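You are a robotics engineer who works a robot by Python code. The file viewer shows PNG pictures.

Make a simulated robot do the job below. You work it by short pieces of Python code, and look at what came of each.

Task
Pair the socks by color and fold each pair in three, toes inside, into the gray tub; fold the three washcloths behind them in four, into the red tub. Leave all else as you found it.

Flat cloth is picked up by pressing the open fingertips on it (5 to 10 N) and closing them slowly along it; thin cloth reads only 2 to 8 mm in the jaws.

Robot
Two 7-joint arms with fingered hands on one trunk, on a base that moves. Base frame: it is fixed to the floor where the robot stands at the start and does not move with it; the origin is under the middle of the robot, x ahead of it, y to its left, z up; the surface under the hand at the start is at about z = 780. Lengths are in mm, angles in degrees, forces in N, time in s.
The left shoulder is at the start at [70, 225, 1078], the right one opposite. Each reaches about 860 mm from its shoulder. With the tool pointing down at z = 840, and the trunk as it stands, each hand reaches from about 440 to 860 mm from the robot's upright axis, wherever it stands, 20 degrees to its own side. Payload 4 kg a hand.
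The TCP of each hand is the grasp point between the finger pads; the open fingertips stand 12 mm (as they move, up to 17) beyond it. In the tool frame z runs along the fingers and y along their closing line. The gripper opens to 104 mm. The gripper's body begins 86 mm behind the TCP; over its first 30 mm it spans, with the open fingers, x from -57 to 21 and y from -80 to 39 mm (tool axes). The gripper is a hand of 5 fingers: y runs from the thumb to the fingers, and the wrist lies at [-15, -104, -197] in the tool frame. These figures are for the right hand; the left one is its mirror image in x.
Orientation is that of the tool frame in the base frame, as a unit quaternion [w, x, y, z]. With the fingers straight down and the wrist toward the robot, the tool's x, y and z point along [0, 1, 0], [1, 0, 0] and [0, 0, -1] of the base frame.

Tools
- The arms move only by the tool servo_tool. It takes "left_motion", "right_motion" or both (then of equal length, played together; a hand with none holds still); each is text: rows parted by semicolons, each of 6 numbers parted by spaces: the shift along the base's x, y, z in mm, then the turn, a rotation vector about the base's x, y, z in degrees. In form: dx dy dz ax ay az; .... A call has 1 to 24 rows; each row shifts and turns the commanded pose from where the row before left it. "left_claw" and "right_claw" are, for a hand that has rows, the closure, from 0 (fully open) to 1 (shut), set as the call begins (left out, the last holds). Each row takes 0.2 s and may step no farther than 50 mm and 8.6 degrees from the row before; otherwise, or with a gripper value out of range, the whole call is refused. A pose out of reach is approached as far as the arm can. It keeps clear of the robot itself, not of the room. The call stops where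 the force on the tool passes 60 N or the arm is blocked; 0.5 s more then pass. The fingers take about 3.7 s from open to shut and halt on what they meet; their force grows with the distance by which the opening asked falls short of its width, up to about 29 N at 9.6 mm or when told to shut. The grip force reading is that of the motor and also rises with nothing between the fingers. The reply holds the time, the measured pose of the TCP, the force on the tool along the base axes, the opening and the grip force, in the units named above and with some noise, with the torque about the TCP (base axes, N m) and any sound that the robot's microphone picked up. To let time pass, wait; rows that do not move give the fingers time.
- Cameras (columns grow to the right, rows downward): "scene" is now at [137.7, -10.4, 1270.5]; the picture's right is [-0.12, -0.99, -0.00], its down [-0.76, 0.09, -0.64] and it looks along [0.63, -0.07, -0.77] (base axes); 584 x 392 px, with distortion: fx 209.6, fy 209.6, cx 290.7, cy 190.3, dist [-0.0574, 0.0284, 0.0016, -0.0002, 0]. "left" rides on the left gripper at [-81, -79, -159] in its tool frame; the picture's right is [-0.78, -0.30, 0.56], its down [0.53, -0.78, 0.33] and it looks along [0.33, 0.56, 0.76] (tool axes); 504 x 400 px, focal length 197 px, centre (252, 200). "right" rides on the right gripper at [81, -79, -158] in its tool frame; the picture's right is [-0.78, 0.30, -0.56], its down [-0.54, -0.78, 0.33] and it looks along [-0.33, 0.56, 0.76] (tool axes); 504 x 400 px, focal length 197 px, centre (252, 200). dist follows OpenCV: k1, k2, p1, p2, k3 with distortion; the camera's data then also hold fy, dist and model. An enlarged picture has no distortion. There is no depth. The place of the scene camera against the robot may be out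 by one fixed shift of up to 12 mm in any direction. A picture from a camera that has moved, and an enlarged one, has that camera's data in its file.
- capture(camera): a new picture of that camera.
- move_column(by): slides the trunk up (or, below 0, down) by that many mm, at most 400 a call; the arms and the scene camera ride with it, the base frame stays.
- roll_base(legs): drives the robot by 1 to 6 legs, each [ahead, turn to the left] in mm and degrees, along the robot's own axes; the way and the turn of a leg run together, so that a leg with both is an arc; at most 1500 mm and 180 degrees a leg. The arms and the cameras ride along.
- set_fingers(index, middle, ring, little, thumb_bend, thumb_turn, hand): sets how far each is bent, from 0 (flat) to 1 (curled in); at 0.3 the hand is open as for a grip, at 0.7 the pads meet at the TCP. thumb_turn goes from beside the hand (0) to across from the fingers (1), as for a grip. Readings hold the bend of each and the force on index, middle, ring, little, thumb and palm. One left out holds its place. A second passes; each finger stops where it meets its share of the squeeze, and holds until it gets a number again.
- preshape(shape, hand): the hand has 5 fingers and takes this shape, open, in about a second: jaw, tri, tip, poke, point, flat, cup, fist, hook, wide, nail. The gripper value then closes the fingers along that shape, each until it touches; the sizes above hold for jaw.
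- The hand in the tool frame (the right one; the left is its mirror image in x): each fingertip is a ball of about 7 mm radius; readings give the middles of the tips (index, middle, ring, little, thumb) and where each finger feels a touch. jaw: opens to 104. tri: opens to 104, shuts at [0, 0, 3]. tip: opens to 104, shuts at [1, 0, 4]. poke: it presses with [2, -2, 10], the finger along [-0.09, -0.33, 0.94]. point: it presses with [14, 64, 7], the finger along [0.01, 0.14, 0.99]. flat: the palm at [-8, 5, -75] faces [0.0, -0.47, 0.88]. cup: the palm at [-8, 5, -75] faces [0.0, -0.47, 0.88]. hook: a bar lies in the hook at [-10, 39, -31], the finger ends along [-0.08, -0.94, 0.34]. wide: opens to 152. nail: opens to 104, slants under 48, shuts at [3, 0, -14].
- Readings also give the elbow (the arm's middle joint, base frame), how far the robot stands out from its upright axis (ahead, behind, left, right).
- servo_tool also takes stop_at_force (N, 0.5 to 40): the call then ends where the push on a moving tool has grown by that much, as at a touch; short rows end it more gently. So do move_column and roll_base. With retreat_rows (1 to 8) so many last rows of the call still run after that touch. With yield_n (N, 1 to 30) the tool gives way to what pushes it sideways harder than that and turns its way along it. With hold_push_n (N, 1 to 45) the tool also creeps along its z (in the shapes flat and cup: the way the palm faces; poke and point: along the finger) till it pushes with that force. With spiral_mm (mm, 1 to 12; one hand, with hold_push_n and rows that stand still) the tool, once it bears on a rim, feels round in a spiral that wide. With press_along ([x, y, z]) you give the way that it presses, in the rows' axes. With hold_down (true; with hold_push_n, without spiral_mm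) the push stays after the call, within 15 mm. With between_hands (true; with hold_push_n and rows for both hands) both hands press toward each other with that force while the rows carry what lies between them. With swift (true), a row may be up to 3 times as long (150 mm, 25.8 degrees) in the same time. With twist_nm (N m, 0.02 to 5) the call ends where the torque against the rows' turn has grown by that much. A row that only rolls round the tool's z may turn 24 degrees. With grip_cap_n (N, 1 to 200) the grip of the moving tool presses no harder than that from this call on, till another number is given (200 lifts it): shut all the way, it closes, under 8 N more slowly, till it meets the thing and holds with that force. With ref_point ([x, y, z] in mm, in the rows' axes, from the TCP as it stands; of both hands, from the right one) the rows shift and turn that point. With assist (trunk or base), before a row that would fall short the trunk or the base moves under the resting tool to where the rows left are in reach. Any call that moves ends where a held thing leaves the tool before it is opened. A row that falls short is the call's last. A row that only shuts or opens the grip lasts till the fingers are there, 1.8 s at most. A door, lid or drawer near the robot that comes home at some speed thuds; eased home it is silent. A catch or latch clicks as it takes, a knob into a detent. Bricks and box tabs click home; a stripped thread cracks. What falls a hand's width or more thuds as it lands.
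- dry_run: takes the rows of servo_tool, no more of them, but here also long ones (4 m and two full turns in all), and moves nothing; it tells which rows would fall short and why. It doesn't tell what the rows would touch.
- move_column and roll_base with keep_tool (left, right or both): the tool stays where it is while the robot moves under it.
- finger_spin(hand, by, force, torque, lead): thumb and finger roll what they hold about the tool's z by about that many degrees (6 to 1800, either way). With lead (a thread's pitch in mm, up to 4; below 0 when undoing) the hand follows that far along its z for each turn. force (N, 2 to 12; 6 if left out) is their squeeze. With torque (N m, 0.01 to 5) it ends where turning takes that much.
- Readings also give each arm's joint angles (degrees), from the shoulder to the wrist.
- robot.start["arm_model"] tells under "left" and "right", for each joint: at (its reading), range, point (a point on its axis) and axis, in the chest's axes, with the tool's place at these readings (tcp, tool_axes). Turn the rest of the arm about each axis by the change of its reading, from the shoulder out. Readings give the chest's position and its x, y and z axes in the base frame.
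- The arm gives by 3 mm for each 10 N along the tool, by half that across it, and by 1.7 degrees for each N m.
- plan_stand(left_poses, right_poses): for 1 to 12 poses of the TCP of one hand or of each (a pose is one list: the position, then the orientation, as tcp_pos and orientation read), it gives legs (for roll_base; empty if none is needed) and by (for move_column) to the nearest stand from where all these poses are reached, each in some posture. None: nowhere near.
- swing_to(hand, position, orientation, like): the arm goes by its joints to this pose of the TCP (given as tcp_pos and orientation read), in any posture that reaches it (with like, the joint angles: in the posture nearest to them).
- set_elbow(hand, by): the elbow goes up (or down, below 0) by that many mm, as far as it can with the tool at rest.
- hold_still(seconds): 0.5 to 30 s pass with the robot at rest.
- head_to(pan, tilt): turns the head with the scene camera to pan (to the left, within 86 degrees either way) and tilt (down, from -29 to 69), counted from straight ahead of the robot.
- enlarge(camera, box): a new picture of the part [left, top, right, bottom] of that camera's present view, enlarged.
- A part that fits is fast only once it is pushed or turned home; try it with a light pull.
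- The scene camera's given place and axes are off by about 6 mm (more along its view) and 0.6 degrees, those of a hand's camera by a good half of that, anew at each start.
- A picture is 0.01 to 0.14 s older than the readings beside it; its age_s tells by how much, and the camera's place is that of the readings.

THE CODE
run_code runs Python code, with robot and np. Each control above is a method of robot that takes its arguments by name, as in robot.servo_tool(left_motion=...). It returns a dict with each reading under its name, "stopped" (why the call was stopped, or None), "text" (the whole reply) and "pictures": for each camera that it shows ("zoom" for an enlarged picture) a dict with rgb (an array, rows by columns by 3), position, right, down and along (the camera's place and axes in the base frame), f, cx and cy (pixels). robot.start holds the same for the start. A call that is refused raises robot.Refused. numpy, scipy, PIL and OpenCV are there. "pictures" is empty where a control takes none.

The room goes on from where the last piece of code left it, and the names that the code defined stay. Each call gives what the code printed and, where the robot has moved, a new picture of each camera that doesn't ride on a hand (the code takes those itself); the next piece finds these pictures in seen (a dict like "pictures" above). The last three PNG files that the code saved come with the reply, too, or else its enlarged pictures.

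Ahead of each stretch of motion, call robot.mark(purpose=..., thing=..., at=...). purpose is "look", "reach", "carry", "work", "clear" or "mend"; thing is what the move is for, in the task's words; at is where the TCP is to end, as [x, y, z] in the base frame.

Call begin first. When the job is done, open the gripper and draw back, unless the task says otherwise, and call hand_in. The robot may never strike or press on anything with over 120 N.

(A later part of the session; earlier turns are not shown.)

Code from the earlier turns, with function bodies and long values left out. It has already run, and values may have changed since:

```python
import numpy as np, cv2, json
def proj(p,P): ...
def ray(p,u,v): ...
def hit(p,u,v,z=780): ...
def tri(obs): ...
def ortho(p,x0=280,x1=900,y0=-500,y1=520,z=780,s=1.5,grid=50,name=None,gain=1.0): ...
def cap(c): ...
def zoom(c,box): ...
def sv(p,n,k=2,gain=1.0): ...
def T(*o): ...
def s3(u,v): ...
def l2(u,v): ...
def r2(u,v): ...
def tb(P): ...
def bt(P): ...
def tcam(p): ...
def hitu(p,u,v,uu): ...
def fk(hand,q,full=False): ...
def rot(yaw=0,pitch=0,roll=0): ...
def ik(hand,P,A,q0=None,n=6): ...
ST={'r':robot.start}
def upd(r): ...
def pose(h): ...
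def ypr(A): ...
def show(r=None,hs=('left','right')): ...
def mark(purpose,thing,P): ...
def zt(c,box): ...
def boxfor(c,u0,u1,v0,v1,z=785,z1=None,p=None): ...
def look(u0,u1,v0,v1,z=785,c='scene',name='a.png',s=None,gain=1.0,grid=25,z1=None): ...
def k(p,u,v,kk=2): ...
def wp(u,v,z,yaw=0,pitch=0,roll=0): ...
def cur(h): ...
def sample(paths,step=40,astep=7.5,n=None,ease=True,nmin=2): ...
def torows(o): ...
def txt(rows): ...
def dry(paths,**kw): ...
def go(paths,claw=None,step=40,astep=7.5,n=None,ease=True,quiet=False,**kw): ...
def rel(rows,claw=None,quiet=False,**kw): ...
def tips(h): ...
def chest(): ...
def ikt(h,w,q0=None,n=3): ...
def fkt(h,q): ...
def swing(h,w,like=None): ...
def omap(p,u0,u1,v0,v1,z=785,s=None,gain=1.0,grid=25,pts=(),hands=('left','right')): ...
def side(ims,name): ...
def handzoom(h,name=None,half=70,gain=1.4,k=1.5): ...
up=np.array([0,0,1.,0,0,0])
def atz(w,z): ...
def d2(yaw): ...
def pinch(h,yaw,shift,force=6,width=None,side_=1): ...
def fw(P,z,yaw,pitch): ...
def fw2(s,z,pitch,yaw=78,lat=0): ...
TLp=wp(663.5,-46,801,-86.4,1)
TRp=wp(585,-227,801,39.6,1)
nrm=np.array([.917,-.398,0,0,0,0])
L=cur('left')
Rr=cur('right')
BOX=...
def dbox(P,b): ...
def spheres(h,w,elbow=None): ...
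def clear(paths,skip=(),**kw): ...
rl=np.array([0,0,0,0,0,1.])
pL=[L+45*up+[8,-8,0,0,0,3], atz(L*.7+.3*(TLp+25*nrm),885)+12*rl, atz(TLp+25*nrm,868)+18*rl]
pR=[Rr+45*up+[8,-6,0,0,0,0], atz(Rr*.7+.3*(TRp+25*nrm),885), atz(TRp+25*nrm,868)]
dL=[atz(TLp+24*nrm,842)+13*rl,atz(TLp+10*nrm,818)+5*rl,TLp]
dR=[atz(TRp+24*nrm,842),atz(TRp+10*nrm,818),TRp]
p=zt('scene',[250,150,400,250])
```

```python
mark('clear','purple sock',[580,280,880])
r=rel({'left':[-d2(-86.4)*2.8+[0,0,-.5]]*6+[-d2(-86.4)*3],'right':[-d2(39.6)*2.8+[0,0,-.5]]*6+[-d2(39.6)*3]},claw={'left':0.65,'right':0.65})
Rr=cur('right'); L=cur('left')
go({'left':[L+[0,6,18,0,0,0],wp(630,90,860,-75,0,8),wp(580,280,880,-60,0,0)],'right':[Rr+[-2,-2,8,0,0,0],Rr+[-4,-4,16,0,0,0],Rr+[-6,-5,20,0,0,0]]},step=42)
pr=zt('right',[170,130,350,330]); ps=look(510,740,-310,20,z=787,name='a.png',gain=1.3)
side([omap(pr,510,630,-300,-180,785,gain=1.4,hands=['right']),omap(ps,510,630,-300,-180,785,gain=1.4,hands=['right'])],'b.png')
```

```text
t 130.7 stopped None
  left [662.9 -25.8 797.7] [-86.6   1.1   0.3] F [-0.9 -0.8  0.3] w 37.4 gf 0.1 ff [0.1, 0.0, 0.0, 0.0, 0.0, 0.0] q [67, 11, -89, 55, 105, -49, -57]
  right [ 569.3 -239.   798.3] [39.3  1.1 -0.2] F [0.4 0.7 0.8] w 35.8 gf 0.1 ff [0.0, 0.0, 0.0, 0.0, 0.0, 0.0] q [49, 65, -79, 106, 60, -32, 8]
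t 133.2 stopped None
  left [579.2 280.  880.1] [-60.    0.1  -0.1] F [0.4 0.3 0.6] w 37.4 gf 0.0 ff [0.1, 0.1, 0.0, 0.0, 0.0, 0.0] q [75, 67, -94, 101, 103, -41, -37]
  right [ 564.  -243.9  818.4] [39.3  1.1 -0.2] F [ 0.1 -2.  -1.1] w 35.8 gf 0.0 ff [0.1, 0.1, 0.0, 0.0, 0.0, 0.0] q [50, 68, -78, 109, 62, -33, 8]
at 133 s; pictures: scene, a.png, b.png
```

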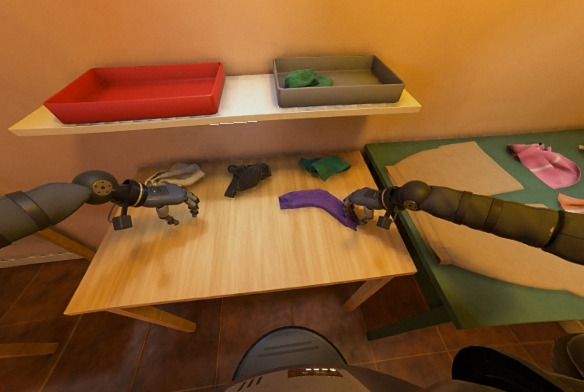

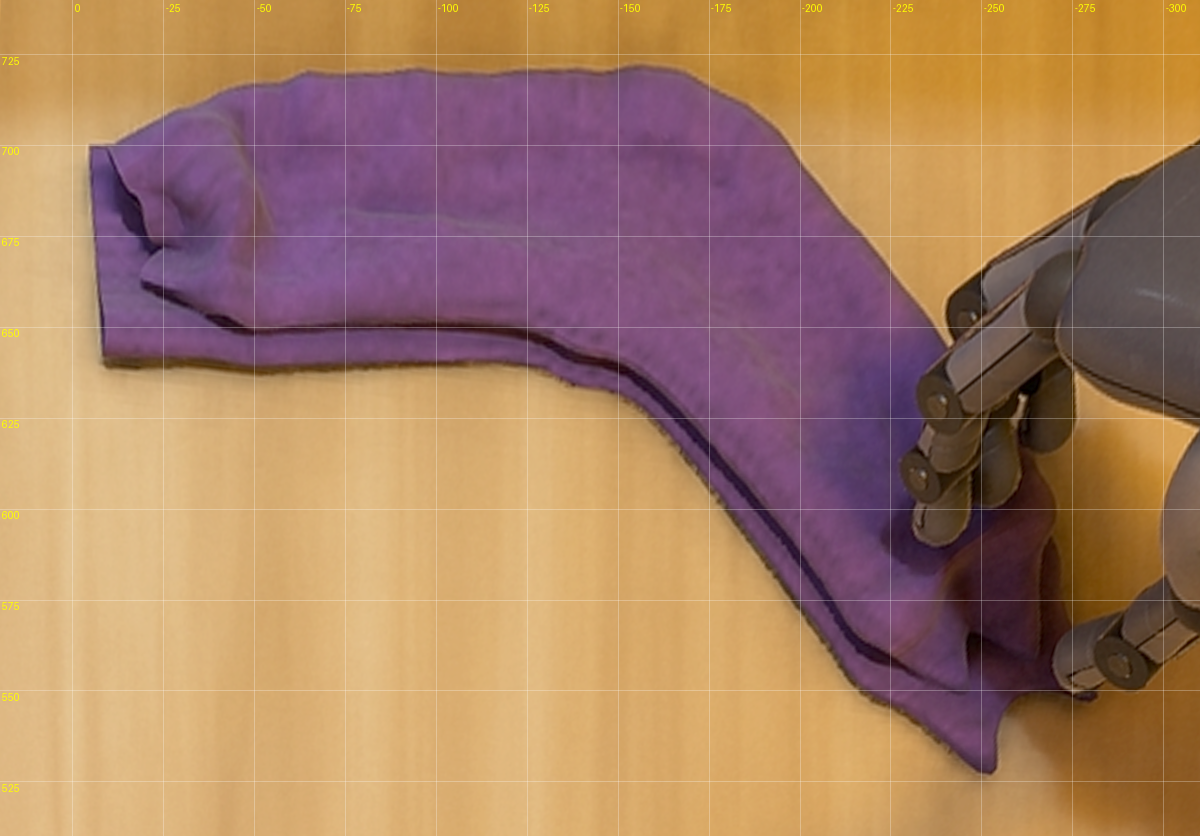

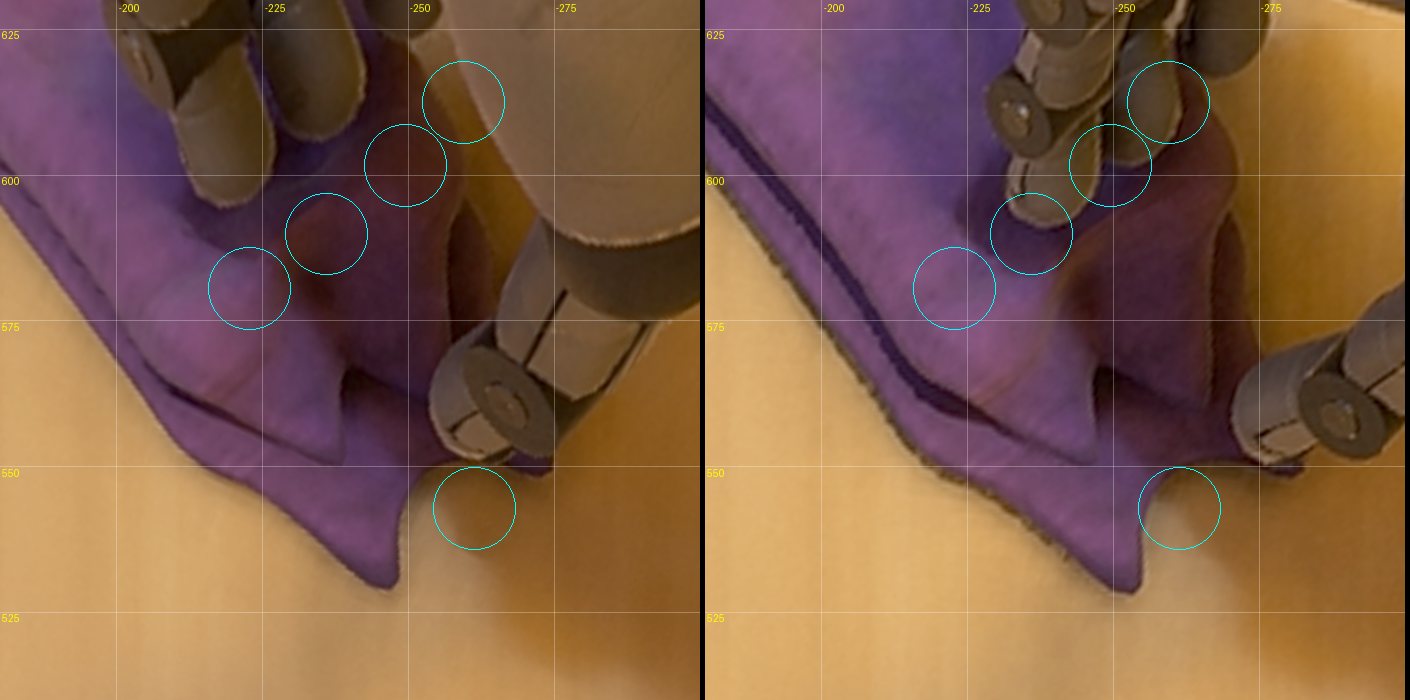

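```python
mark('reach','purple socks',[573,-235,795])
go({'right':[wp(572,-235.5,808,38,1.5),wp(573,-235,795.5,38,2)]},step=10)
pinch('right',38,17)
handzoom('right','c.png',half=100,k=2)
B=np.array([623,-198.5,0.]); P0=cur('right')
f1=[fw(P0[:3]+12*d2(40),825,41,-10),fw(B,838,46,-28)]
f2=[fw(B+30*d2(56),833,54,-44),fw(B+48*d2(60),821,58,-50)]
clear({'right':f1+f2}); r=dry({'right':f1+f2})
mark('work','purple socks',f2[-1][:3])
go({'right':f1},step=16,astep=6)
p=zt('left',boxfor('left',520,700,-290,-120,780,880)); sv(p,'b.png',gain=1.3)
p=zt('scene',boxfor('scene',520,720,-300,-100,780,850)); sv(p,'a.png',gain=1.3)
```

```text
t 134.4 stopped None
  right [ 572.3 -234.7  795.3] [38.3  2.1  0.2] F [ 0.1 -0.3  1. ] w 35.5 gf 0.0 ff [0.1, 0.0, 0.0, 0.0, 0.0, 0.0] q [48, 64, -78, 105, 58, -31, 10]
t 137.8 stopped None
  right [ 586.2 -224.8  794.7] [38.3  2.3 -0.1] F [ 0.6 -1.1  3.6] w 0.0 gf 28.5 ff [0.1, 0.0, 0.0, 0.0, 0.1, 0.0] q [48, 62, -78, 103, 58, -32, 10]
[[7.0, 4.8, 4.9], [-9.7, 4.6, 3.8], [-28.0, -0.8, 0.2], [-41.8, 3.0, -11.7], [0.3, -8.0, 5.0]]
right {'shelf': (7, 6), 'gray': (33, 7), 'table': (16, 9)}
9 rows: every row is in reach
right fingertips at the last pose, as now bent (base frame): [[576.0, -319.0, 811.0], [588.0, -331.0, 812.0], [600.0, -345.0, 817.0], [617.0, -348.0, 824.0], [575.0, -329.0, 822.0]]
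t 139.6 stopped None
  right [ 622.5 -197.6  834.6] [ 45.7 -28.5   0.3] F [-0.   1.6 -2.8] w 0.0 gf 29.5 ff [0.1, 0.1, 0.0, 0.1, 0.0, 0.0] q [67, 39, -82, 82, 74, -73, -2]
at 140 s; pictures: scene, c.png, b.png, a.png
```

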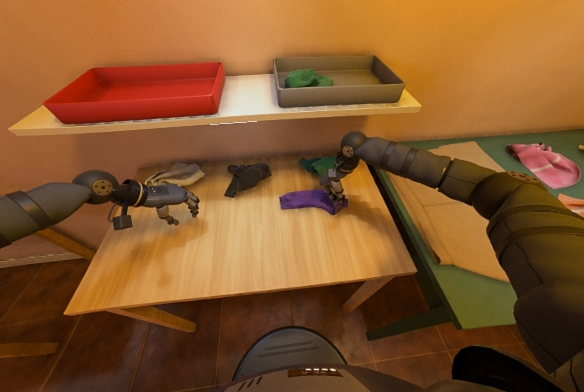

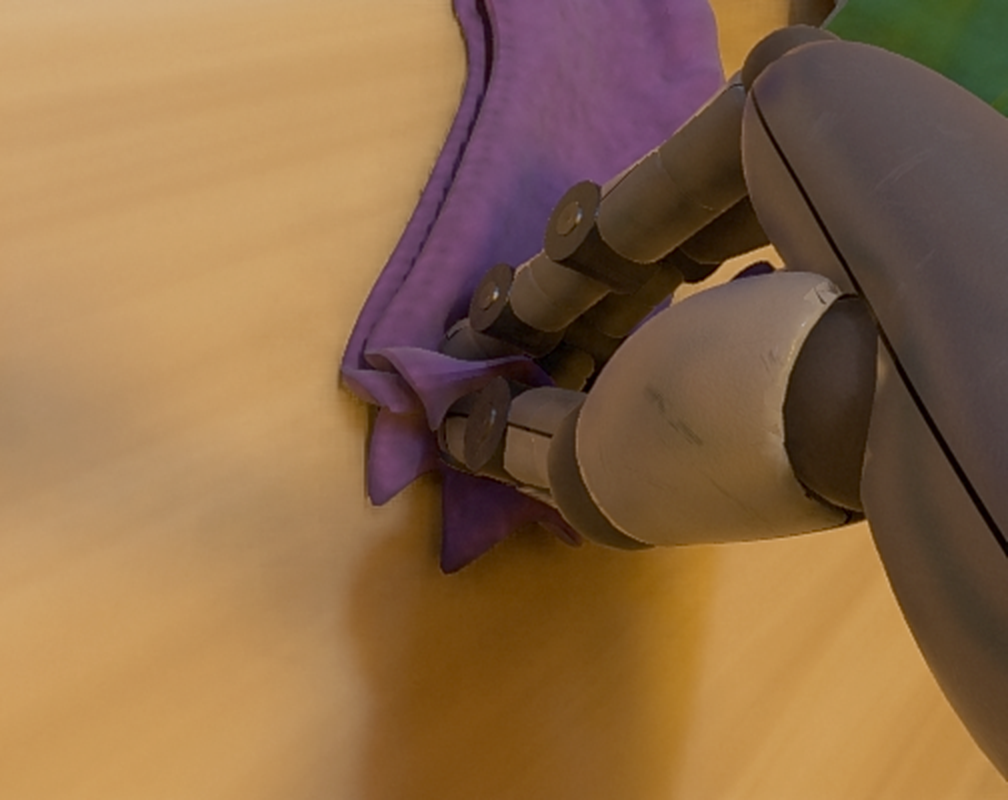

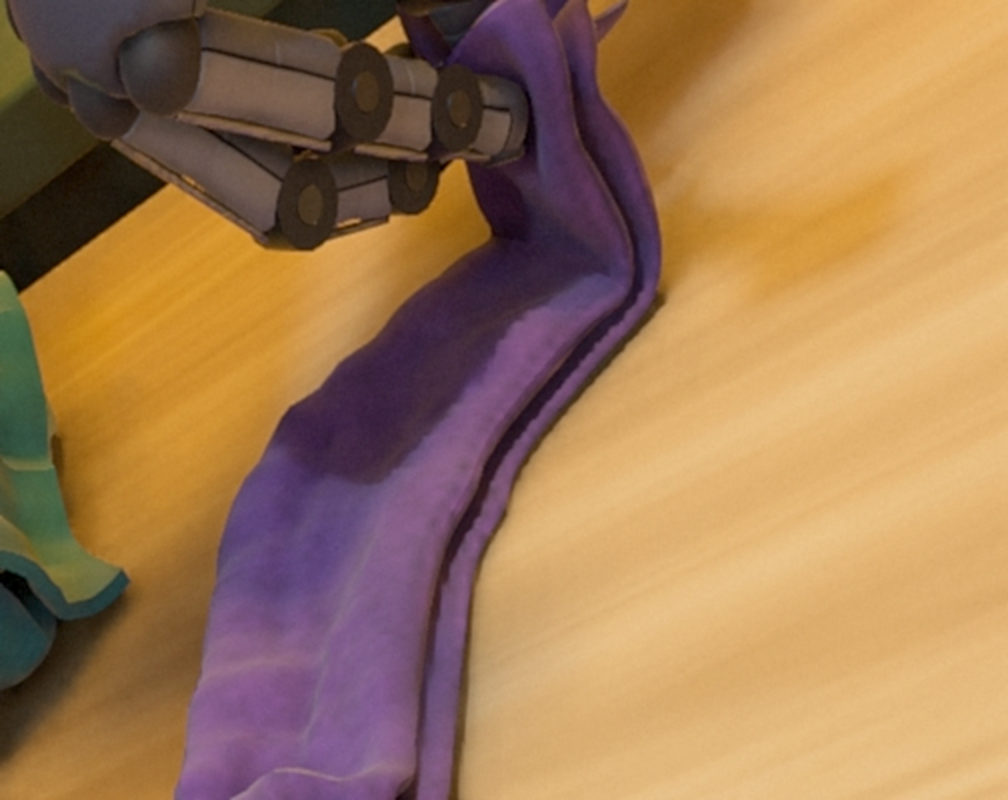

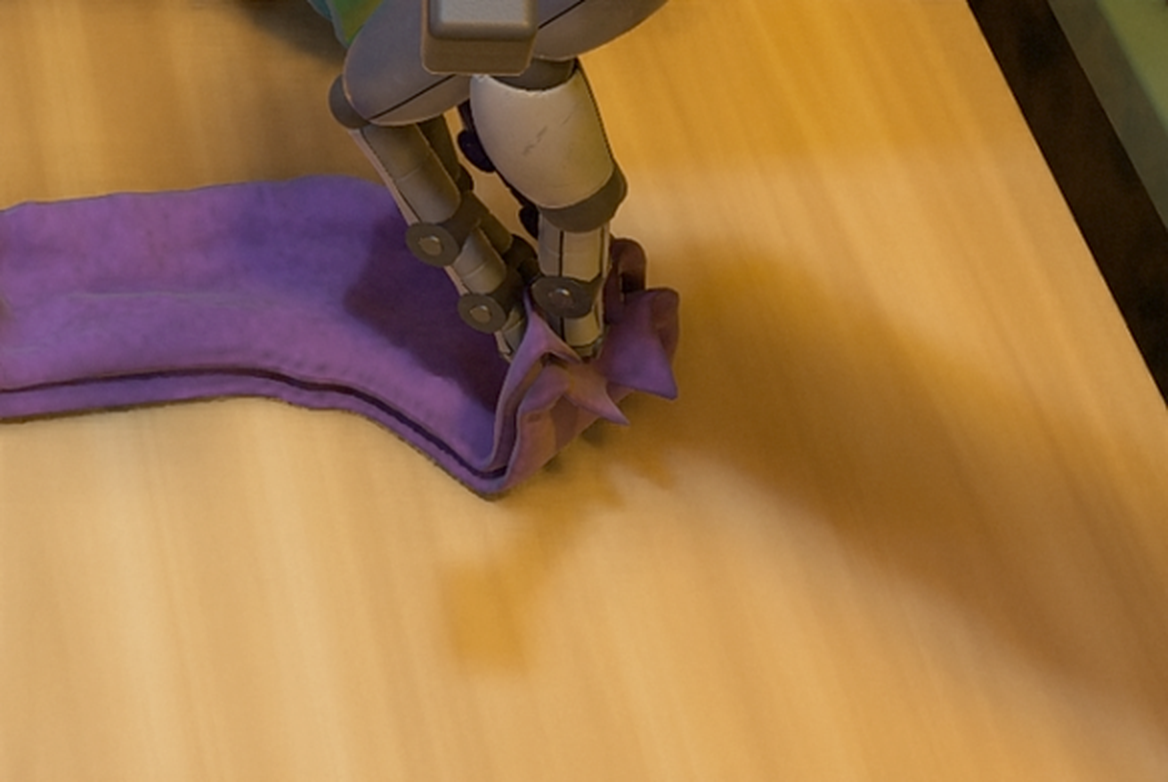

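```python
print(tb(ST['r']['right_elbow']))
f2=[fw(B+30*d2(56),830,56,-41)-6*rl,fw(B+48*d2(60),820,60,-46)-8*rl]
clear({'right':f2+[f2[-1]+10*up]})
go({'right':f2},step=16,astep=6)
p=zt('scene',boxfor('scene',560,720,-260,-100,780,850)); a=sv(p,'a.png',gain=1.3,k=1.6)
r=rel({'right':[d2(60)*2+[0,0,1]]*2+[[0,0,2]]*3},claw={'right':0.66})
print(tb(ST['r']['right_elbow']))
p=zt('scene',boxfor('scene',560,720,-260,-100,780,850)); b=sv(p,'a.png',gain=1.3,k=1.6); side([a,b],'a.png')
p=zt('left',boxfor('left',560,720,-250,-100,780,870)); sv(p,'b.png',gain=1.3)
handzoom('right','c.png',half=100,k=2)
```

```text
[ 401.31734157 -404.71519783 1109.        ]
right {'shelf': (14, 2), 'gray': (42, 2), 'table': (22, 4)}
t 141.2 stopped None
  right [ 647.4 -157.5  820.2] [ 60.  -45.9  -8.1] F [0.3 0.2 1.6] w 0.0 gf 28.7 ff [0.1, 0.1, 0.0, 0.0, 0.0, 0.0] q [71, 19, -90, 65, 68, -84, -16]
t 142.7 stopped None
  right [ 649.  -154.2  828.5] [ 60.1 -46.   -8.3] F [-0.9  2.9  0. ] w 34.9 gf 0.0 ff [0.1, 0.1, 0.0, 0.0, 0.0, 0.0] q [72, 19, -90, 65, 68, -85, -16]
[ 454.98343859 -298.58343994 1111.        ]
at 143 s; pictures: scene, a.png, b.png, c.png
```

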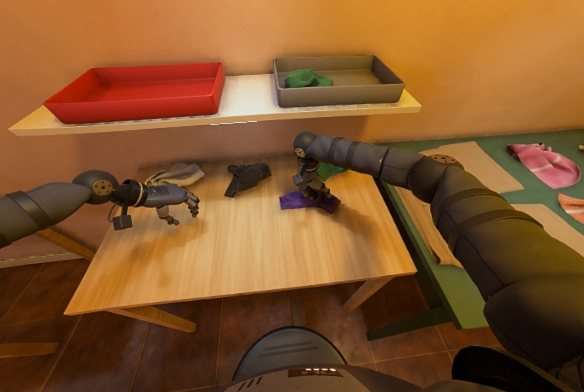

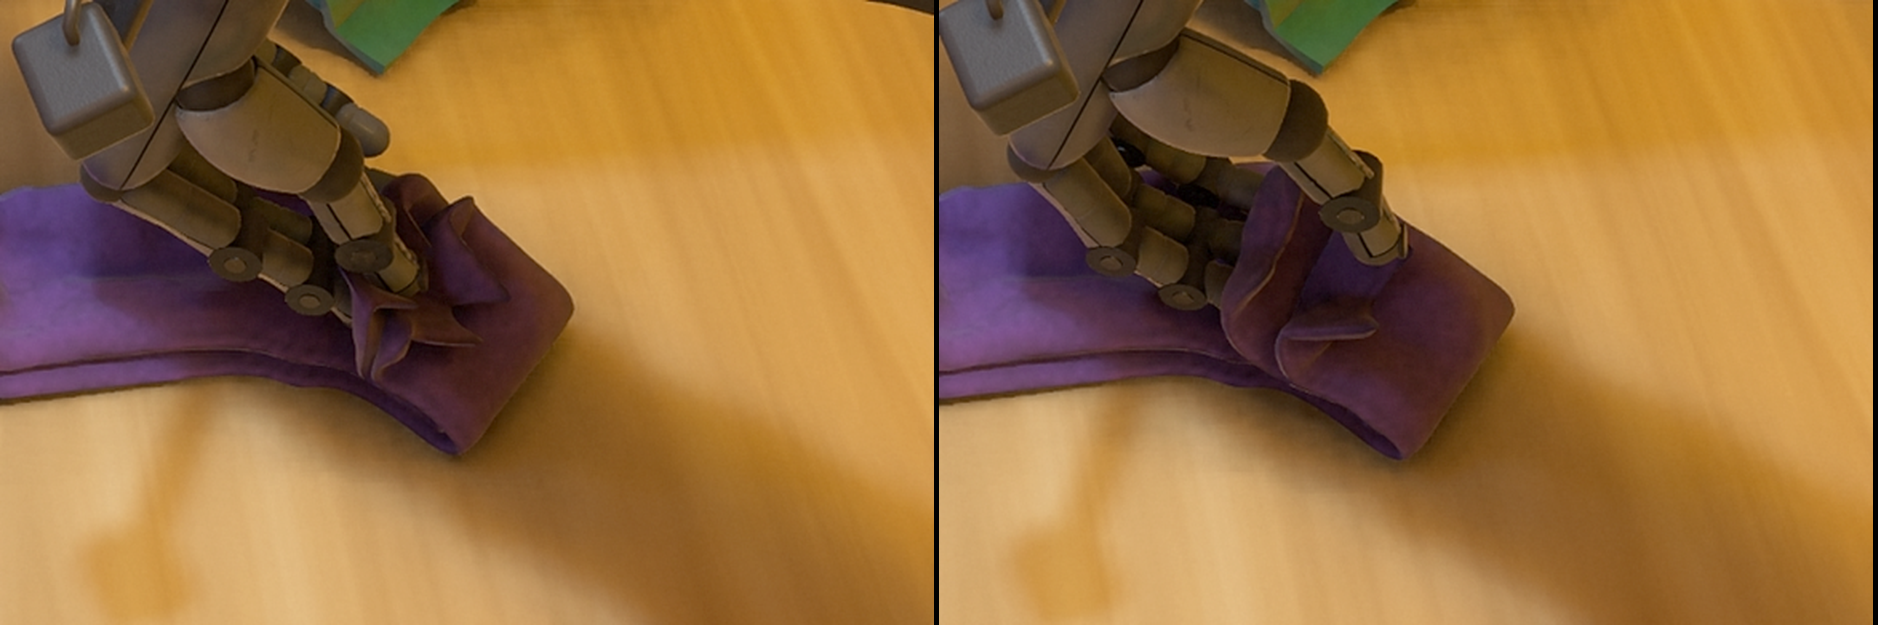

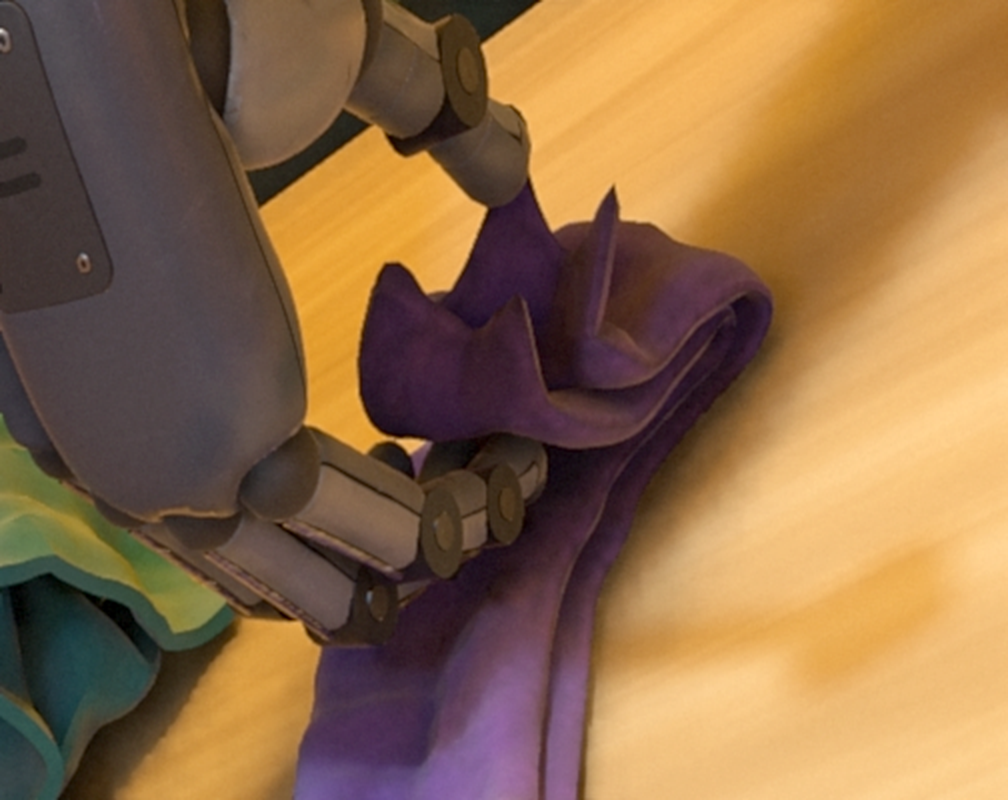

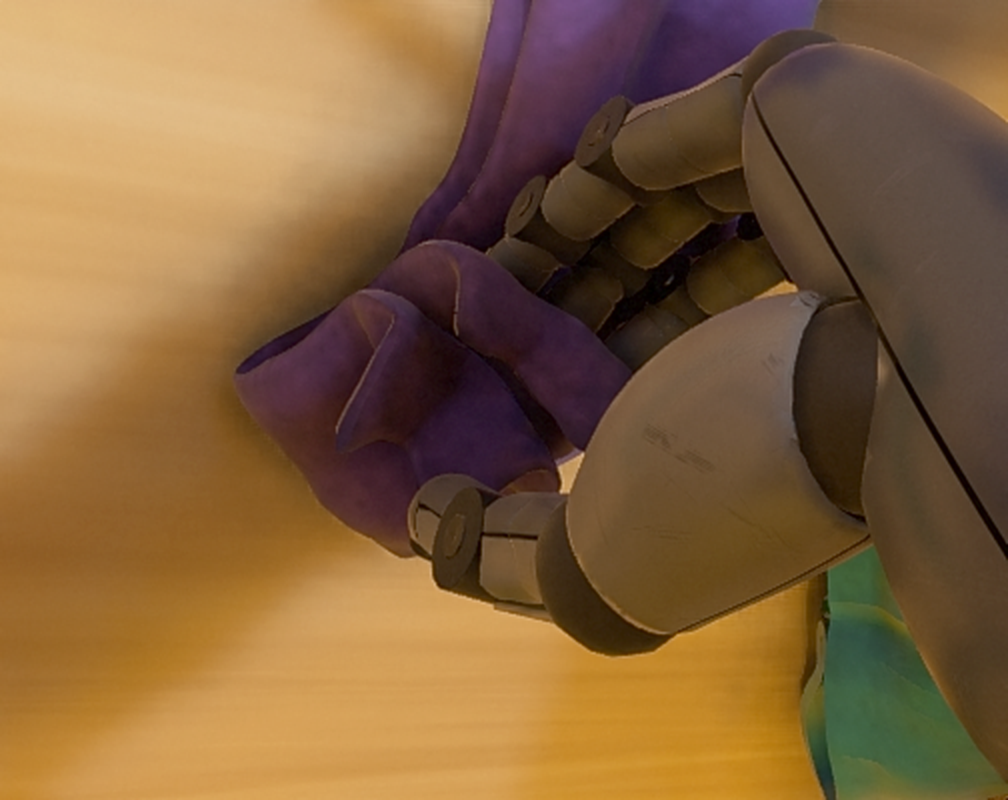

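```python
P=pose('right')[0]; dd=d2(60)
def fw2(s,z,pitch,yaw=60,lat=0,roll=0): 
    Q=P+s*dd+lat*d2(yaw+90); return wp(Q[0],Q[1],z,yaw,pitch,roll)
pR=[fw2(-6,831,-30,roll=-5),fw2(-9,822,-8,lat=-2,roll=-1),fw2(0,817,0,lat=-2),fw2(60,815,0,lat=0),fw2(72,833,0,lat=8)]
clear({'right':pR})
mark('work','purple socks',pR[-2][:3])
go({'right':pR},claw={'right':0.45},step=14,astep=7)
p=zt('left',boxfor('left',560,720,-250,-60,780,870)); sv(p,'b.png',gain=1.3)
ps=look(570,740,-250,10,z=790,name='a.png',gain=1.3)
pr=tcam(cap('right')); side([omap(pr,600,740,-160,10,788,gain=1.4,hands=['right'])],'c.png')
```

```text
right {'shelf': (14, 2), 'gray': (43, 2), 'table': (29, 0)}
t 145.9 stopped None
  right [678.2 -87.8 832.1] [60.2 -0.   0.1] F [ 1.6  0.5 -1.5] w 55.0 gf 0.0 ff [0.2, 0.1, 0.1, 0.0, 0.1, 0.0] q [60, 34, -75, 78, 81, -48, -23]
at 146 s; pictures: scene, b.png, a.png, c.png
```

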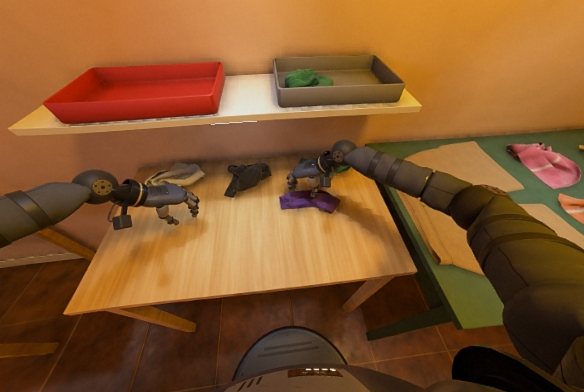

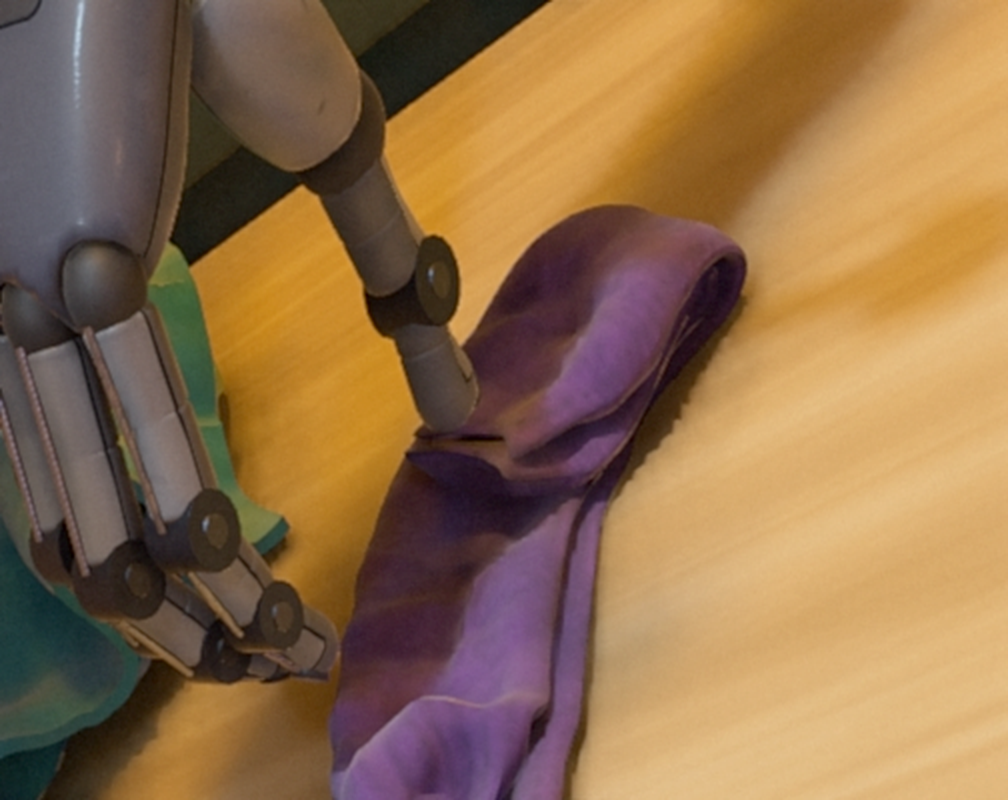

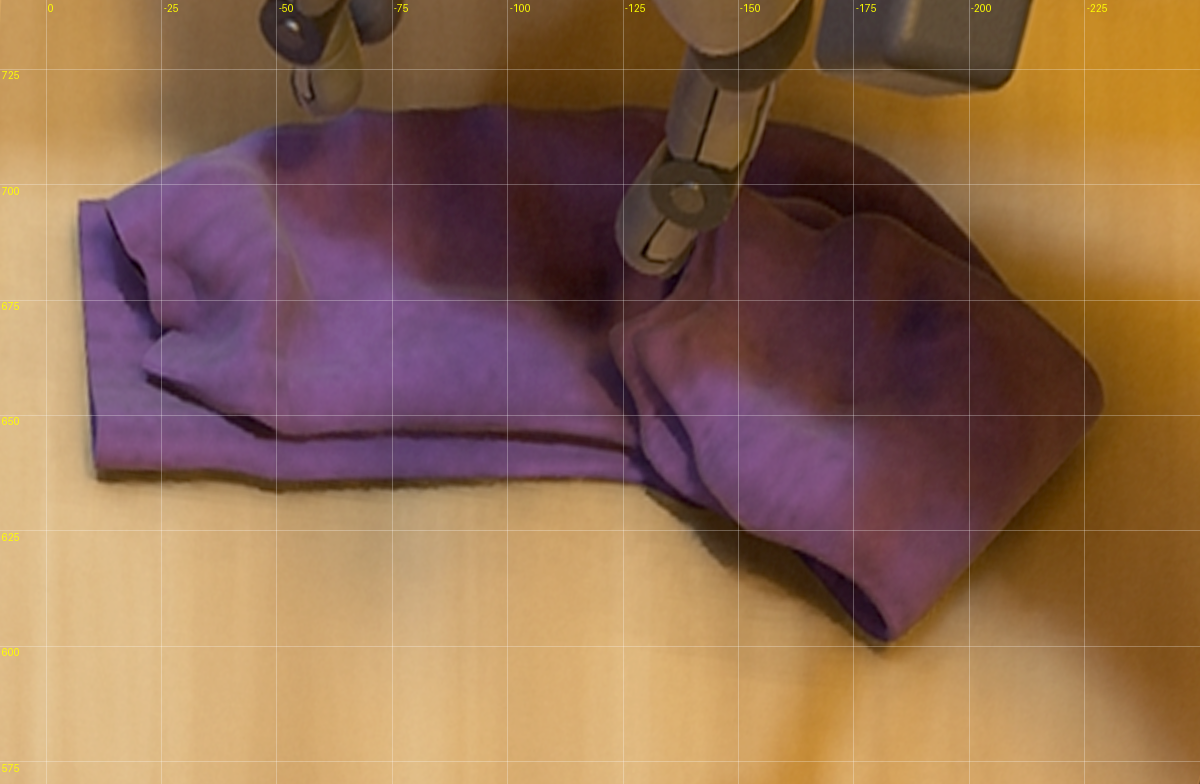

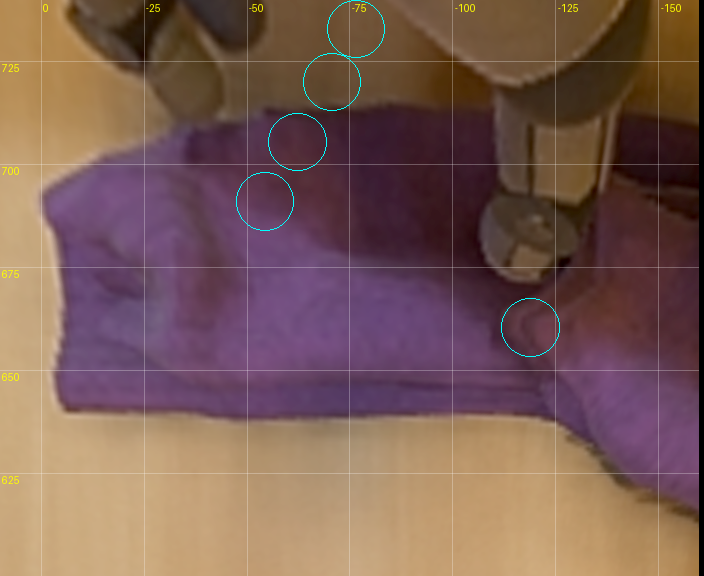

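```python
mark('reach','purple socks',[661,-37,795])
pR=[wp(666,-48,830,85,0),wp(661,-37,812,93,0),wp(661,-37,796,93,0)]
clear({'right':pR})
go({'right':pR},claw={'right':0.65},step=14)
pinch('right',93,-17,force=6)
A_=np.array([668,-108,0.]); P0=cur('right')
f3=[fw(P0[:3]-14*d2(93),827,90,10),fw(A_+4*d2(90),845,82,24)]
f4=[fw(A_-26*d2(72),840,73,38),fw(A_-50*d2(68),827,68,45)]
clear({'right':f3+f4}); r=dry({'right':f3+f4})
mark('work','purple socks',f4[-1][:3])
go({'right':f3},step=16,astep=6)
p=zt('left',boxfor('left',600,720,-220,-40,780,870)); sv(p,'b.png',gain=1.3)
p=zt('scene',boxfor('scene',590,720,-250,-30,780,850)); sv(p,'a.png',gain=1.3)
```

```text
right {'shelf': (33, 4), 'gray': (58, 4), 'table': (36, 6)}
t 147.8 stopped None
  right [660.5 -36.6 796.4] [92.8  0.3  0.2] F [ 0.4 -0.2  0.8] w 35.8 gf 0.0 ff [0.1, 0.0, 0.0, 0.0, 0.0, 0.1] q [60, 20, -73, 59, 98, -62, -68]
t 151.1 stopped None
  right [662.8 -53.5 794.5] [92.7  0.4 -0.1] F [ 0.1 -0.5  7.1] w 0.0 gf 29.0 ff [0.0, 0.1, 0.0, 0.1, 0.1, 0.0] q [59, 22, -72, 58, 98, -62, -70]
[[6.6, 5.9, 5.0], [-10.4, 4.9, 5.8], [-27.3, -0.3, 0.7], [-43.1, 1.6, -11.8], [-0.4, -8.1, 3.9]]
right {'shelf': (56, 2), 'table': (35, 0)}
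8 rows: every row is in reach
right fingertips at the last pose, as now bent (base frame): [[583.0, -312.0, 824.0], [597.0, -323.0, 823.0], [605.0, -339.0, 823.0], [614.0, -354.0, 833.0], [582.0, -325.0, 814.0]]
t 153.0 stopped None
  right [ 667.  -104.7  841.1] [82.4 24.1 -0.2] F [-0.4  0.9 -0.6] w 0.0 gf 29.4 ff [0.0, 0.0, 0.1, 0.0, 0.1, 0.1] q [48, 34, -54, 65, 116, -60, -81]
at 153 s; pictures: scene, b.png, a.png
```

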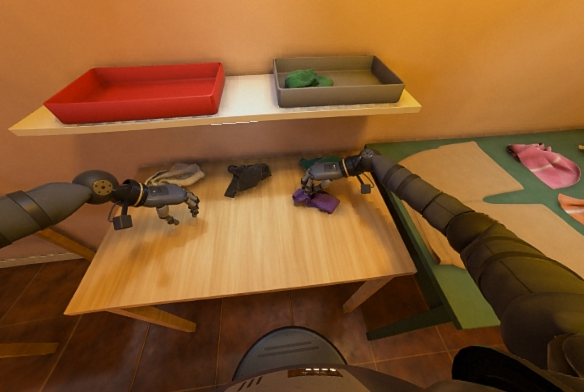

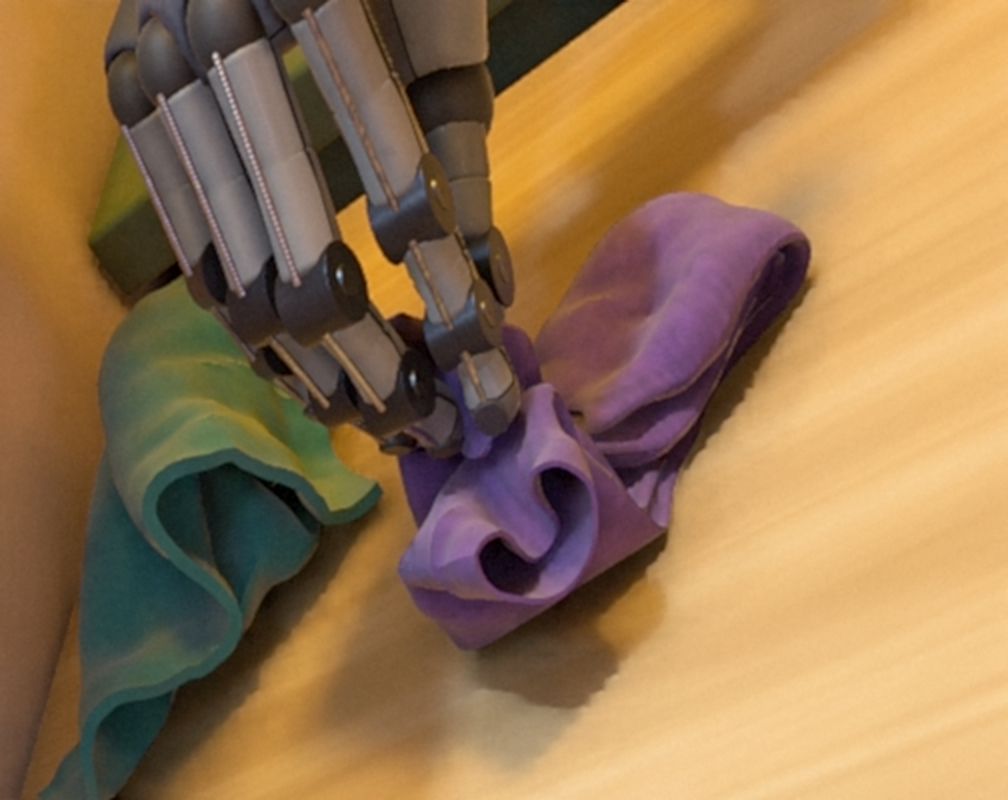

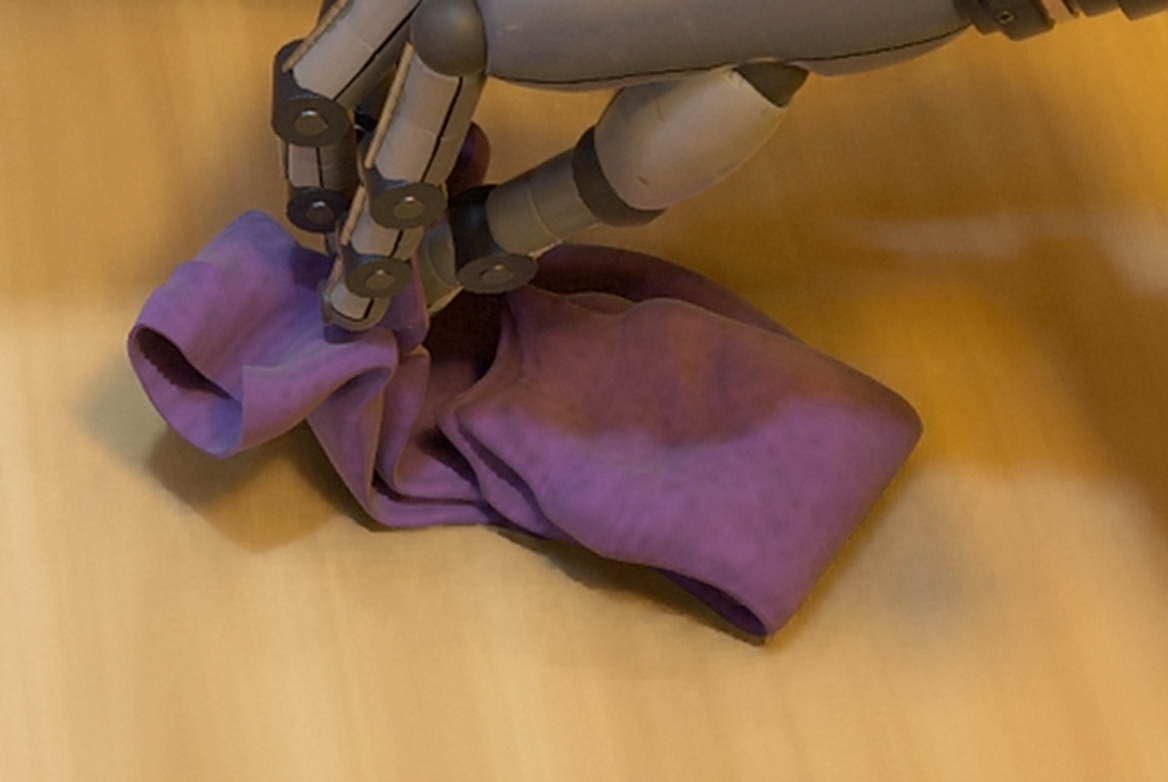

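```python
f4=[fw(A_-26*d2(72),838,73,38),fw(A_-48*d2(68),825,68,45)]
go({'right':f4},step=14,astep=6)
p=zt('scene',boxfor('scene',590,720,-250,-60,780,850)); a=sv(p,'a.png',gain=1.3,k=1.6)
r=rel({'right':[-d2(68)*2+[0,0,1]]*2+[[0,0,2.5]]*3},claw={'right':0.66})
p=zt('scene',boxfor('scene',590,720,-250,-60,780,850)); b=sv(p,'a.png',gain=1.3,k=1.6); side([a,b],'a.png')
pl=zt('left',boxfor('left',600,720,-220,-60,780,870)); sv(pl,'b.png',gain=1.3)
handzoom('right','c.png',half=100,k=2)
```

```text
t 154.7 stopped None
  right [ 650.1 -152.8  825. ] [67.6 44.8  0.3] F [-0.5  2.3 -2.7] w 0.0 gf 29.1 ff [0.1, 0.1, 0.0, 0.0, 0.0, 0.0] q [27, 38, -36, 67, 136, -55, -101]
t 155.9 stopped None
  right [ 648.6 -156.4  834.2] [67.6 44.6  0.3] F [-0.6  1.1 -1.6] w 34.9 gf 0.1 ff [0.0, 0.1, 0.0, 0.0, 0.0, 0.1] q [27, 39, -36, 69, 136, -55, -99]
at 156 s; pictures: scene, a.png, b.png, c.png
```

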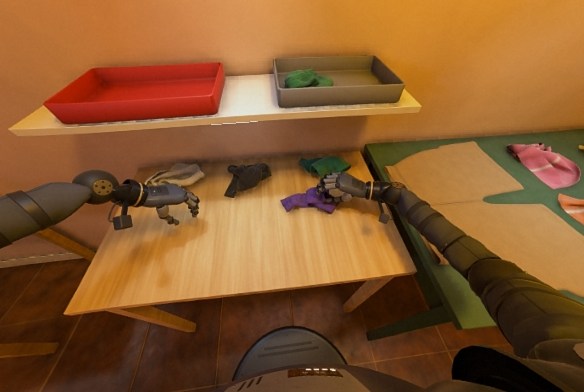

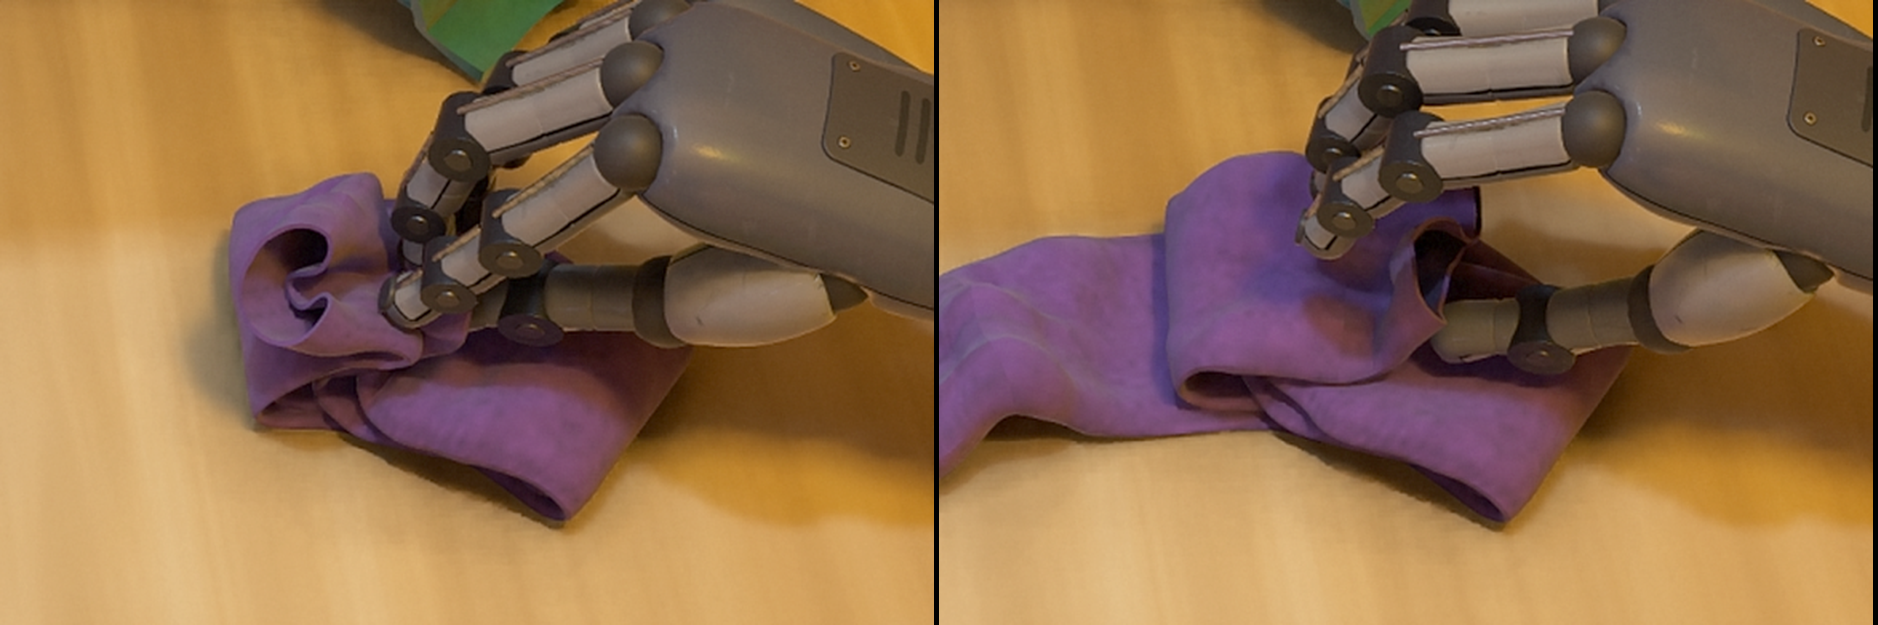

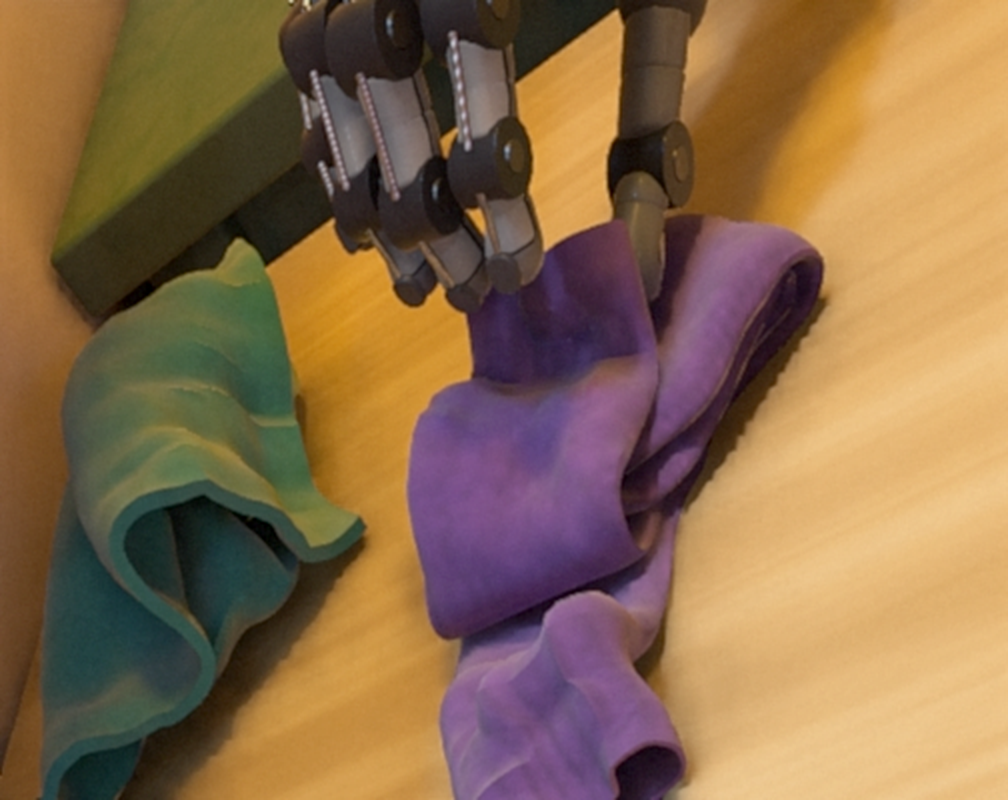

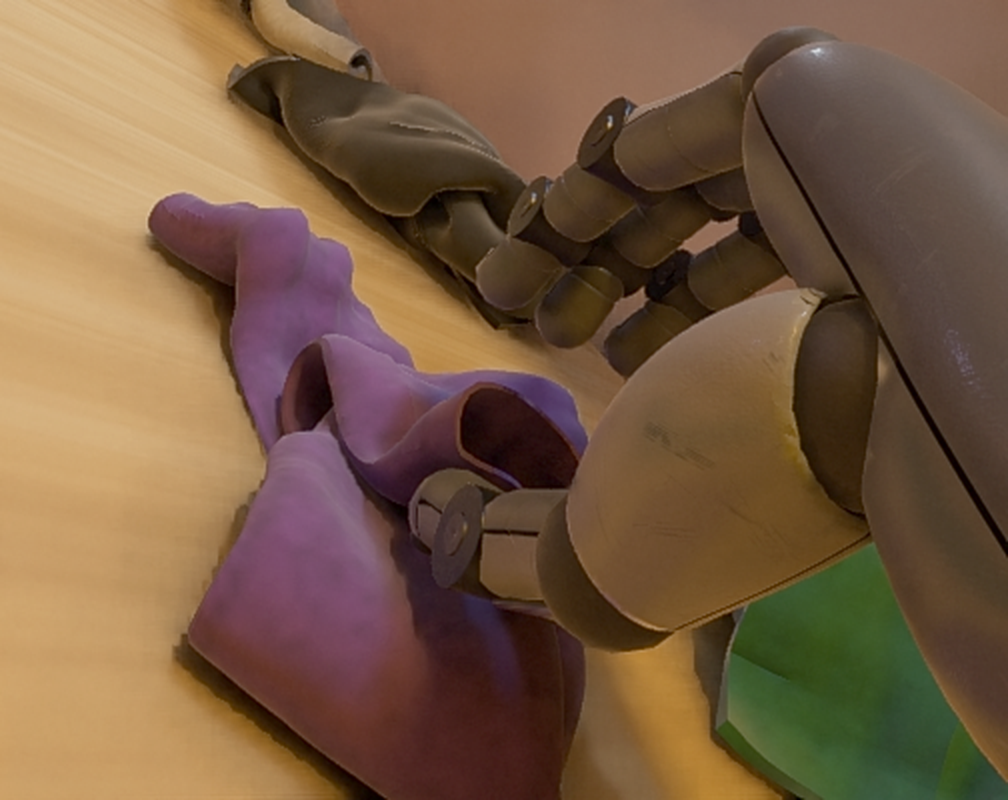

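```python
ps=look(590,740,-200,20,z=790,name='a.png',gain=1.3)
pl=zt('left',boxfor('left',600,720,-130,10,780,830)); sv(pl,'b.png',gain=1.3)
```

```text
at 156 s; pictures: a.png, b.png
```

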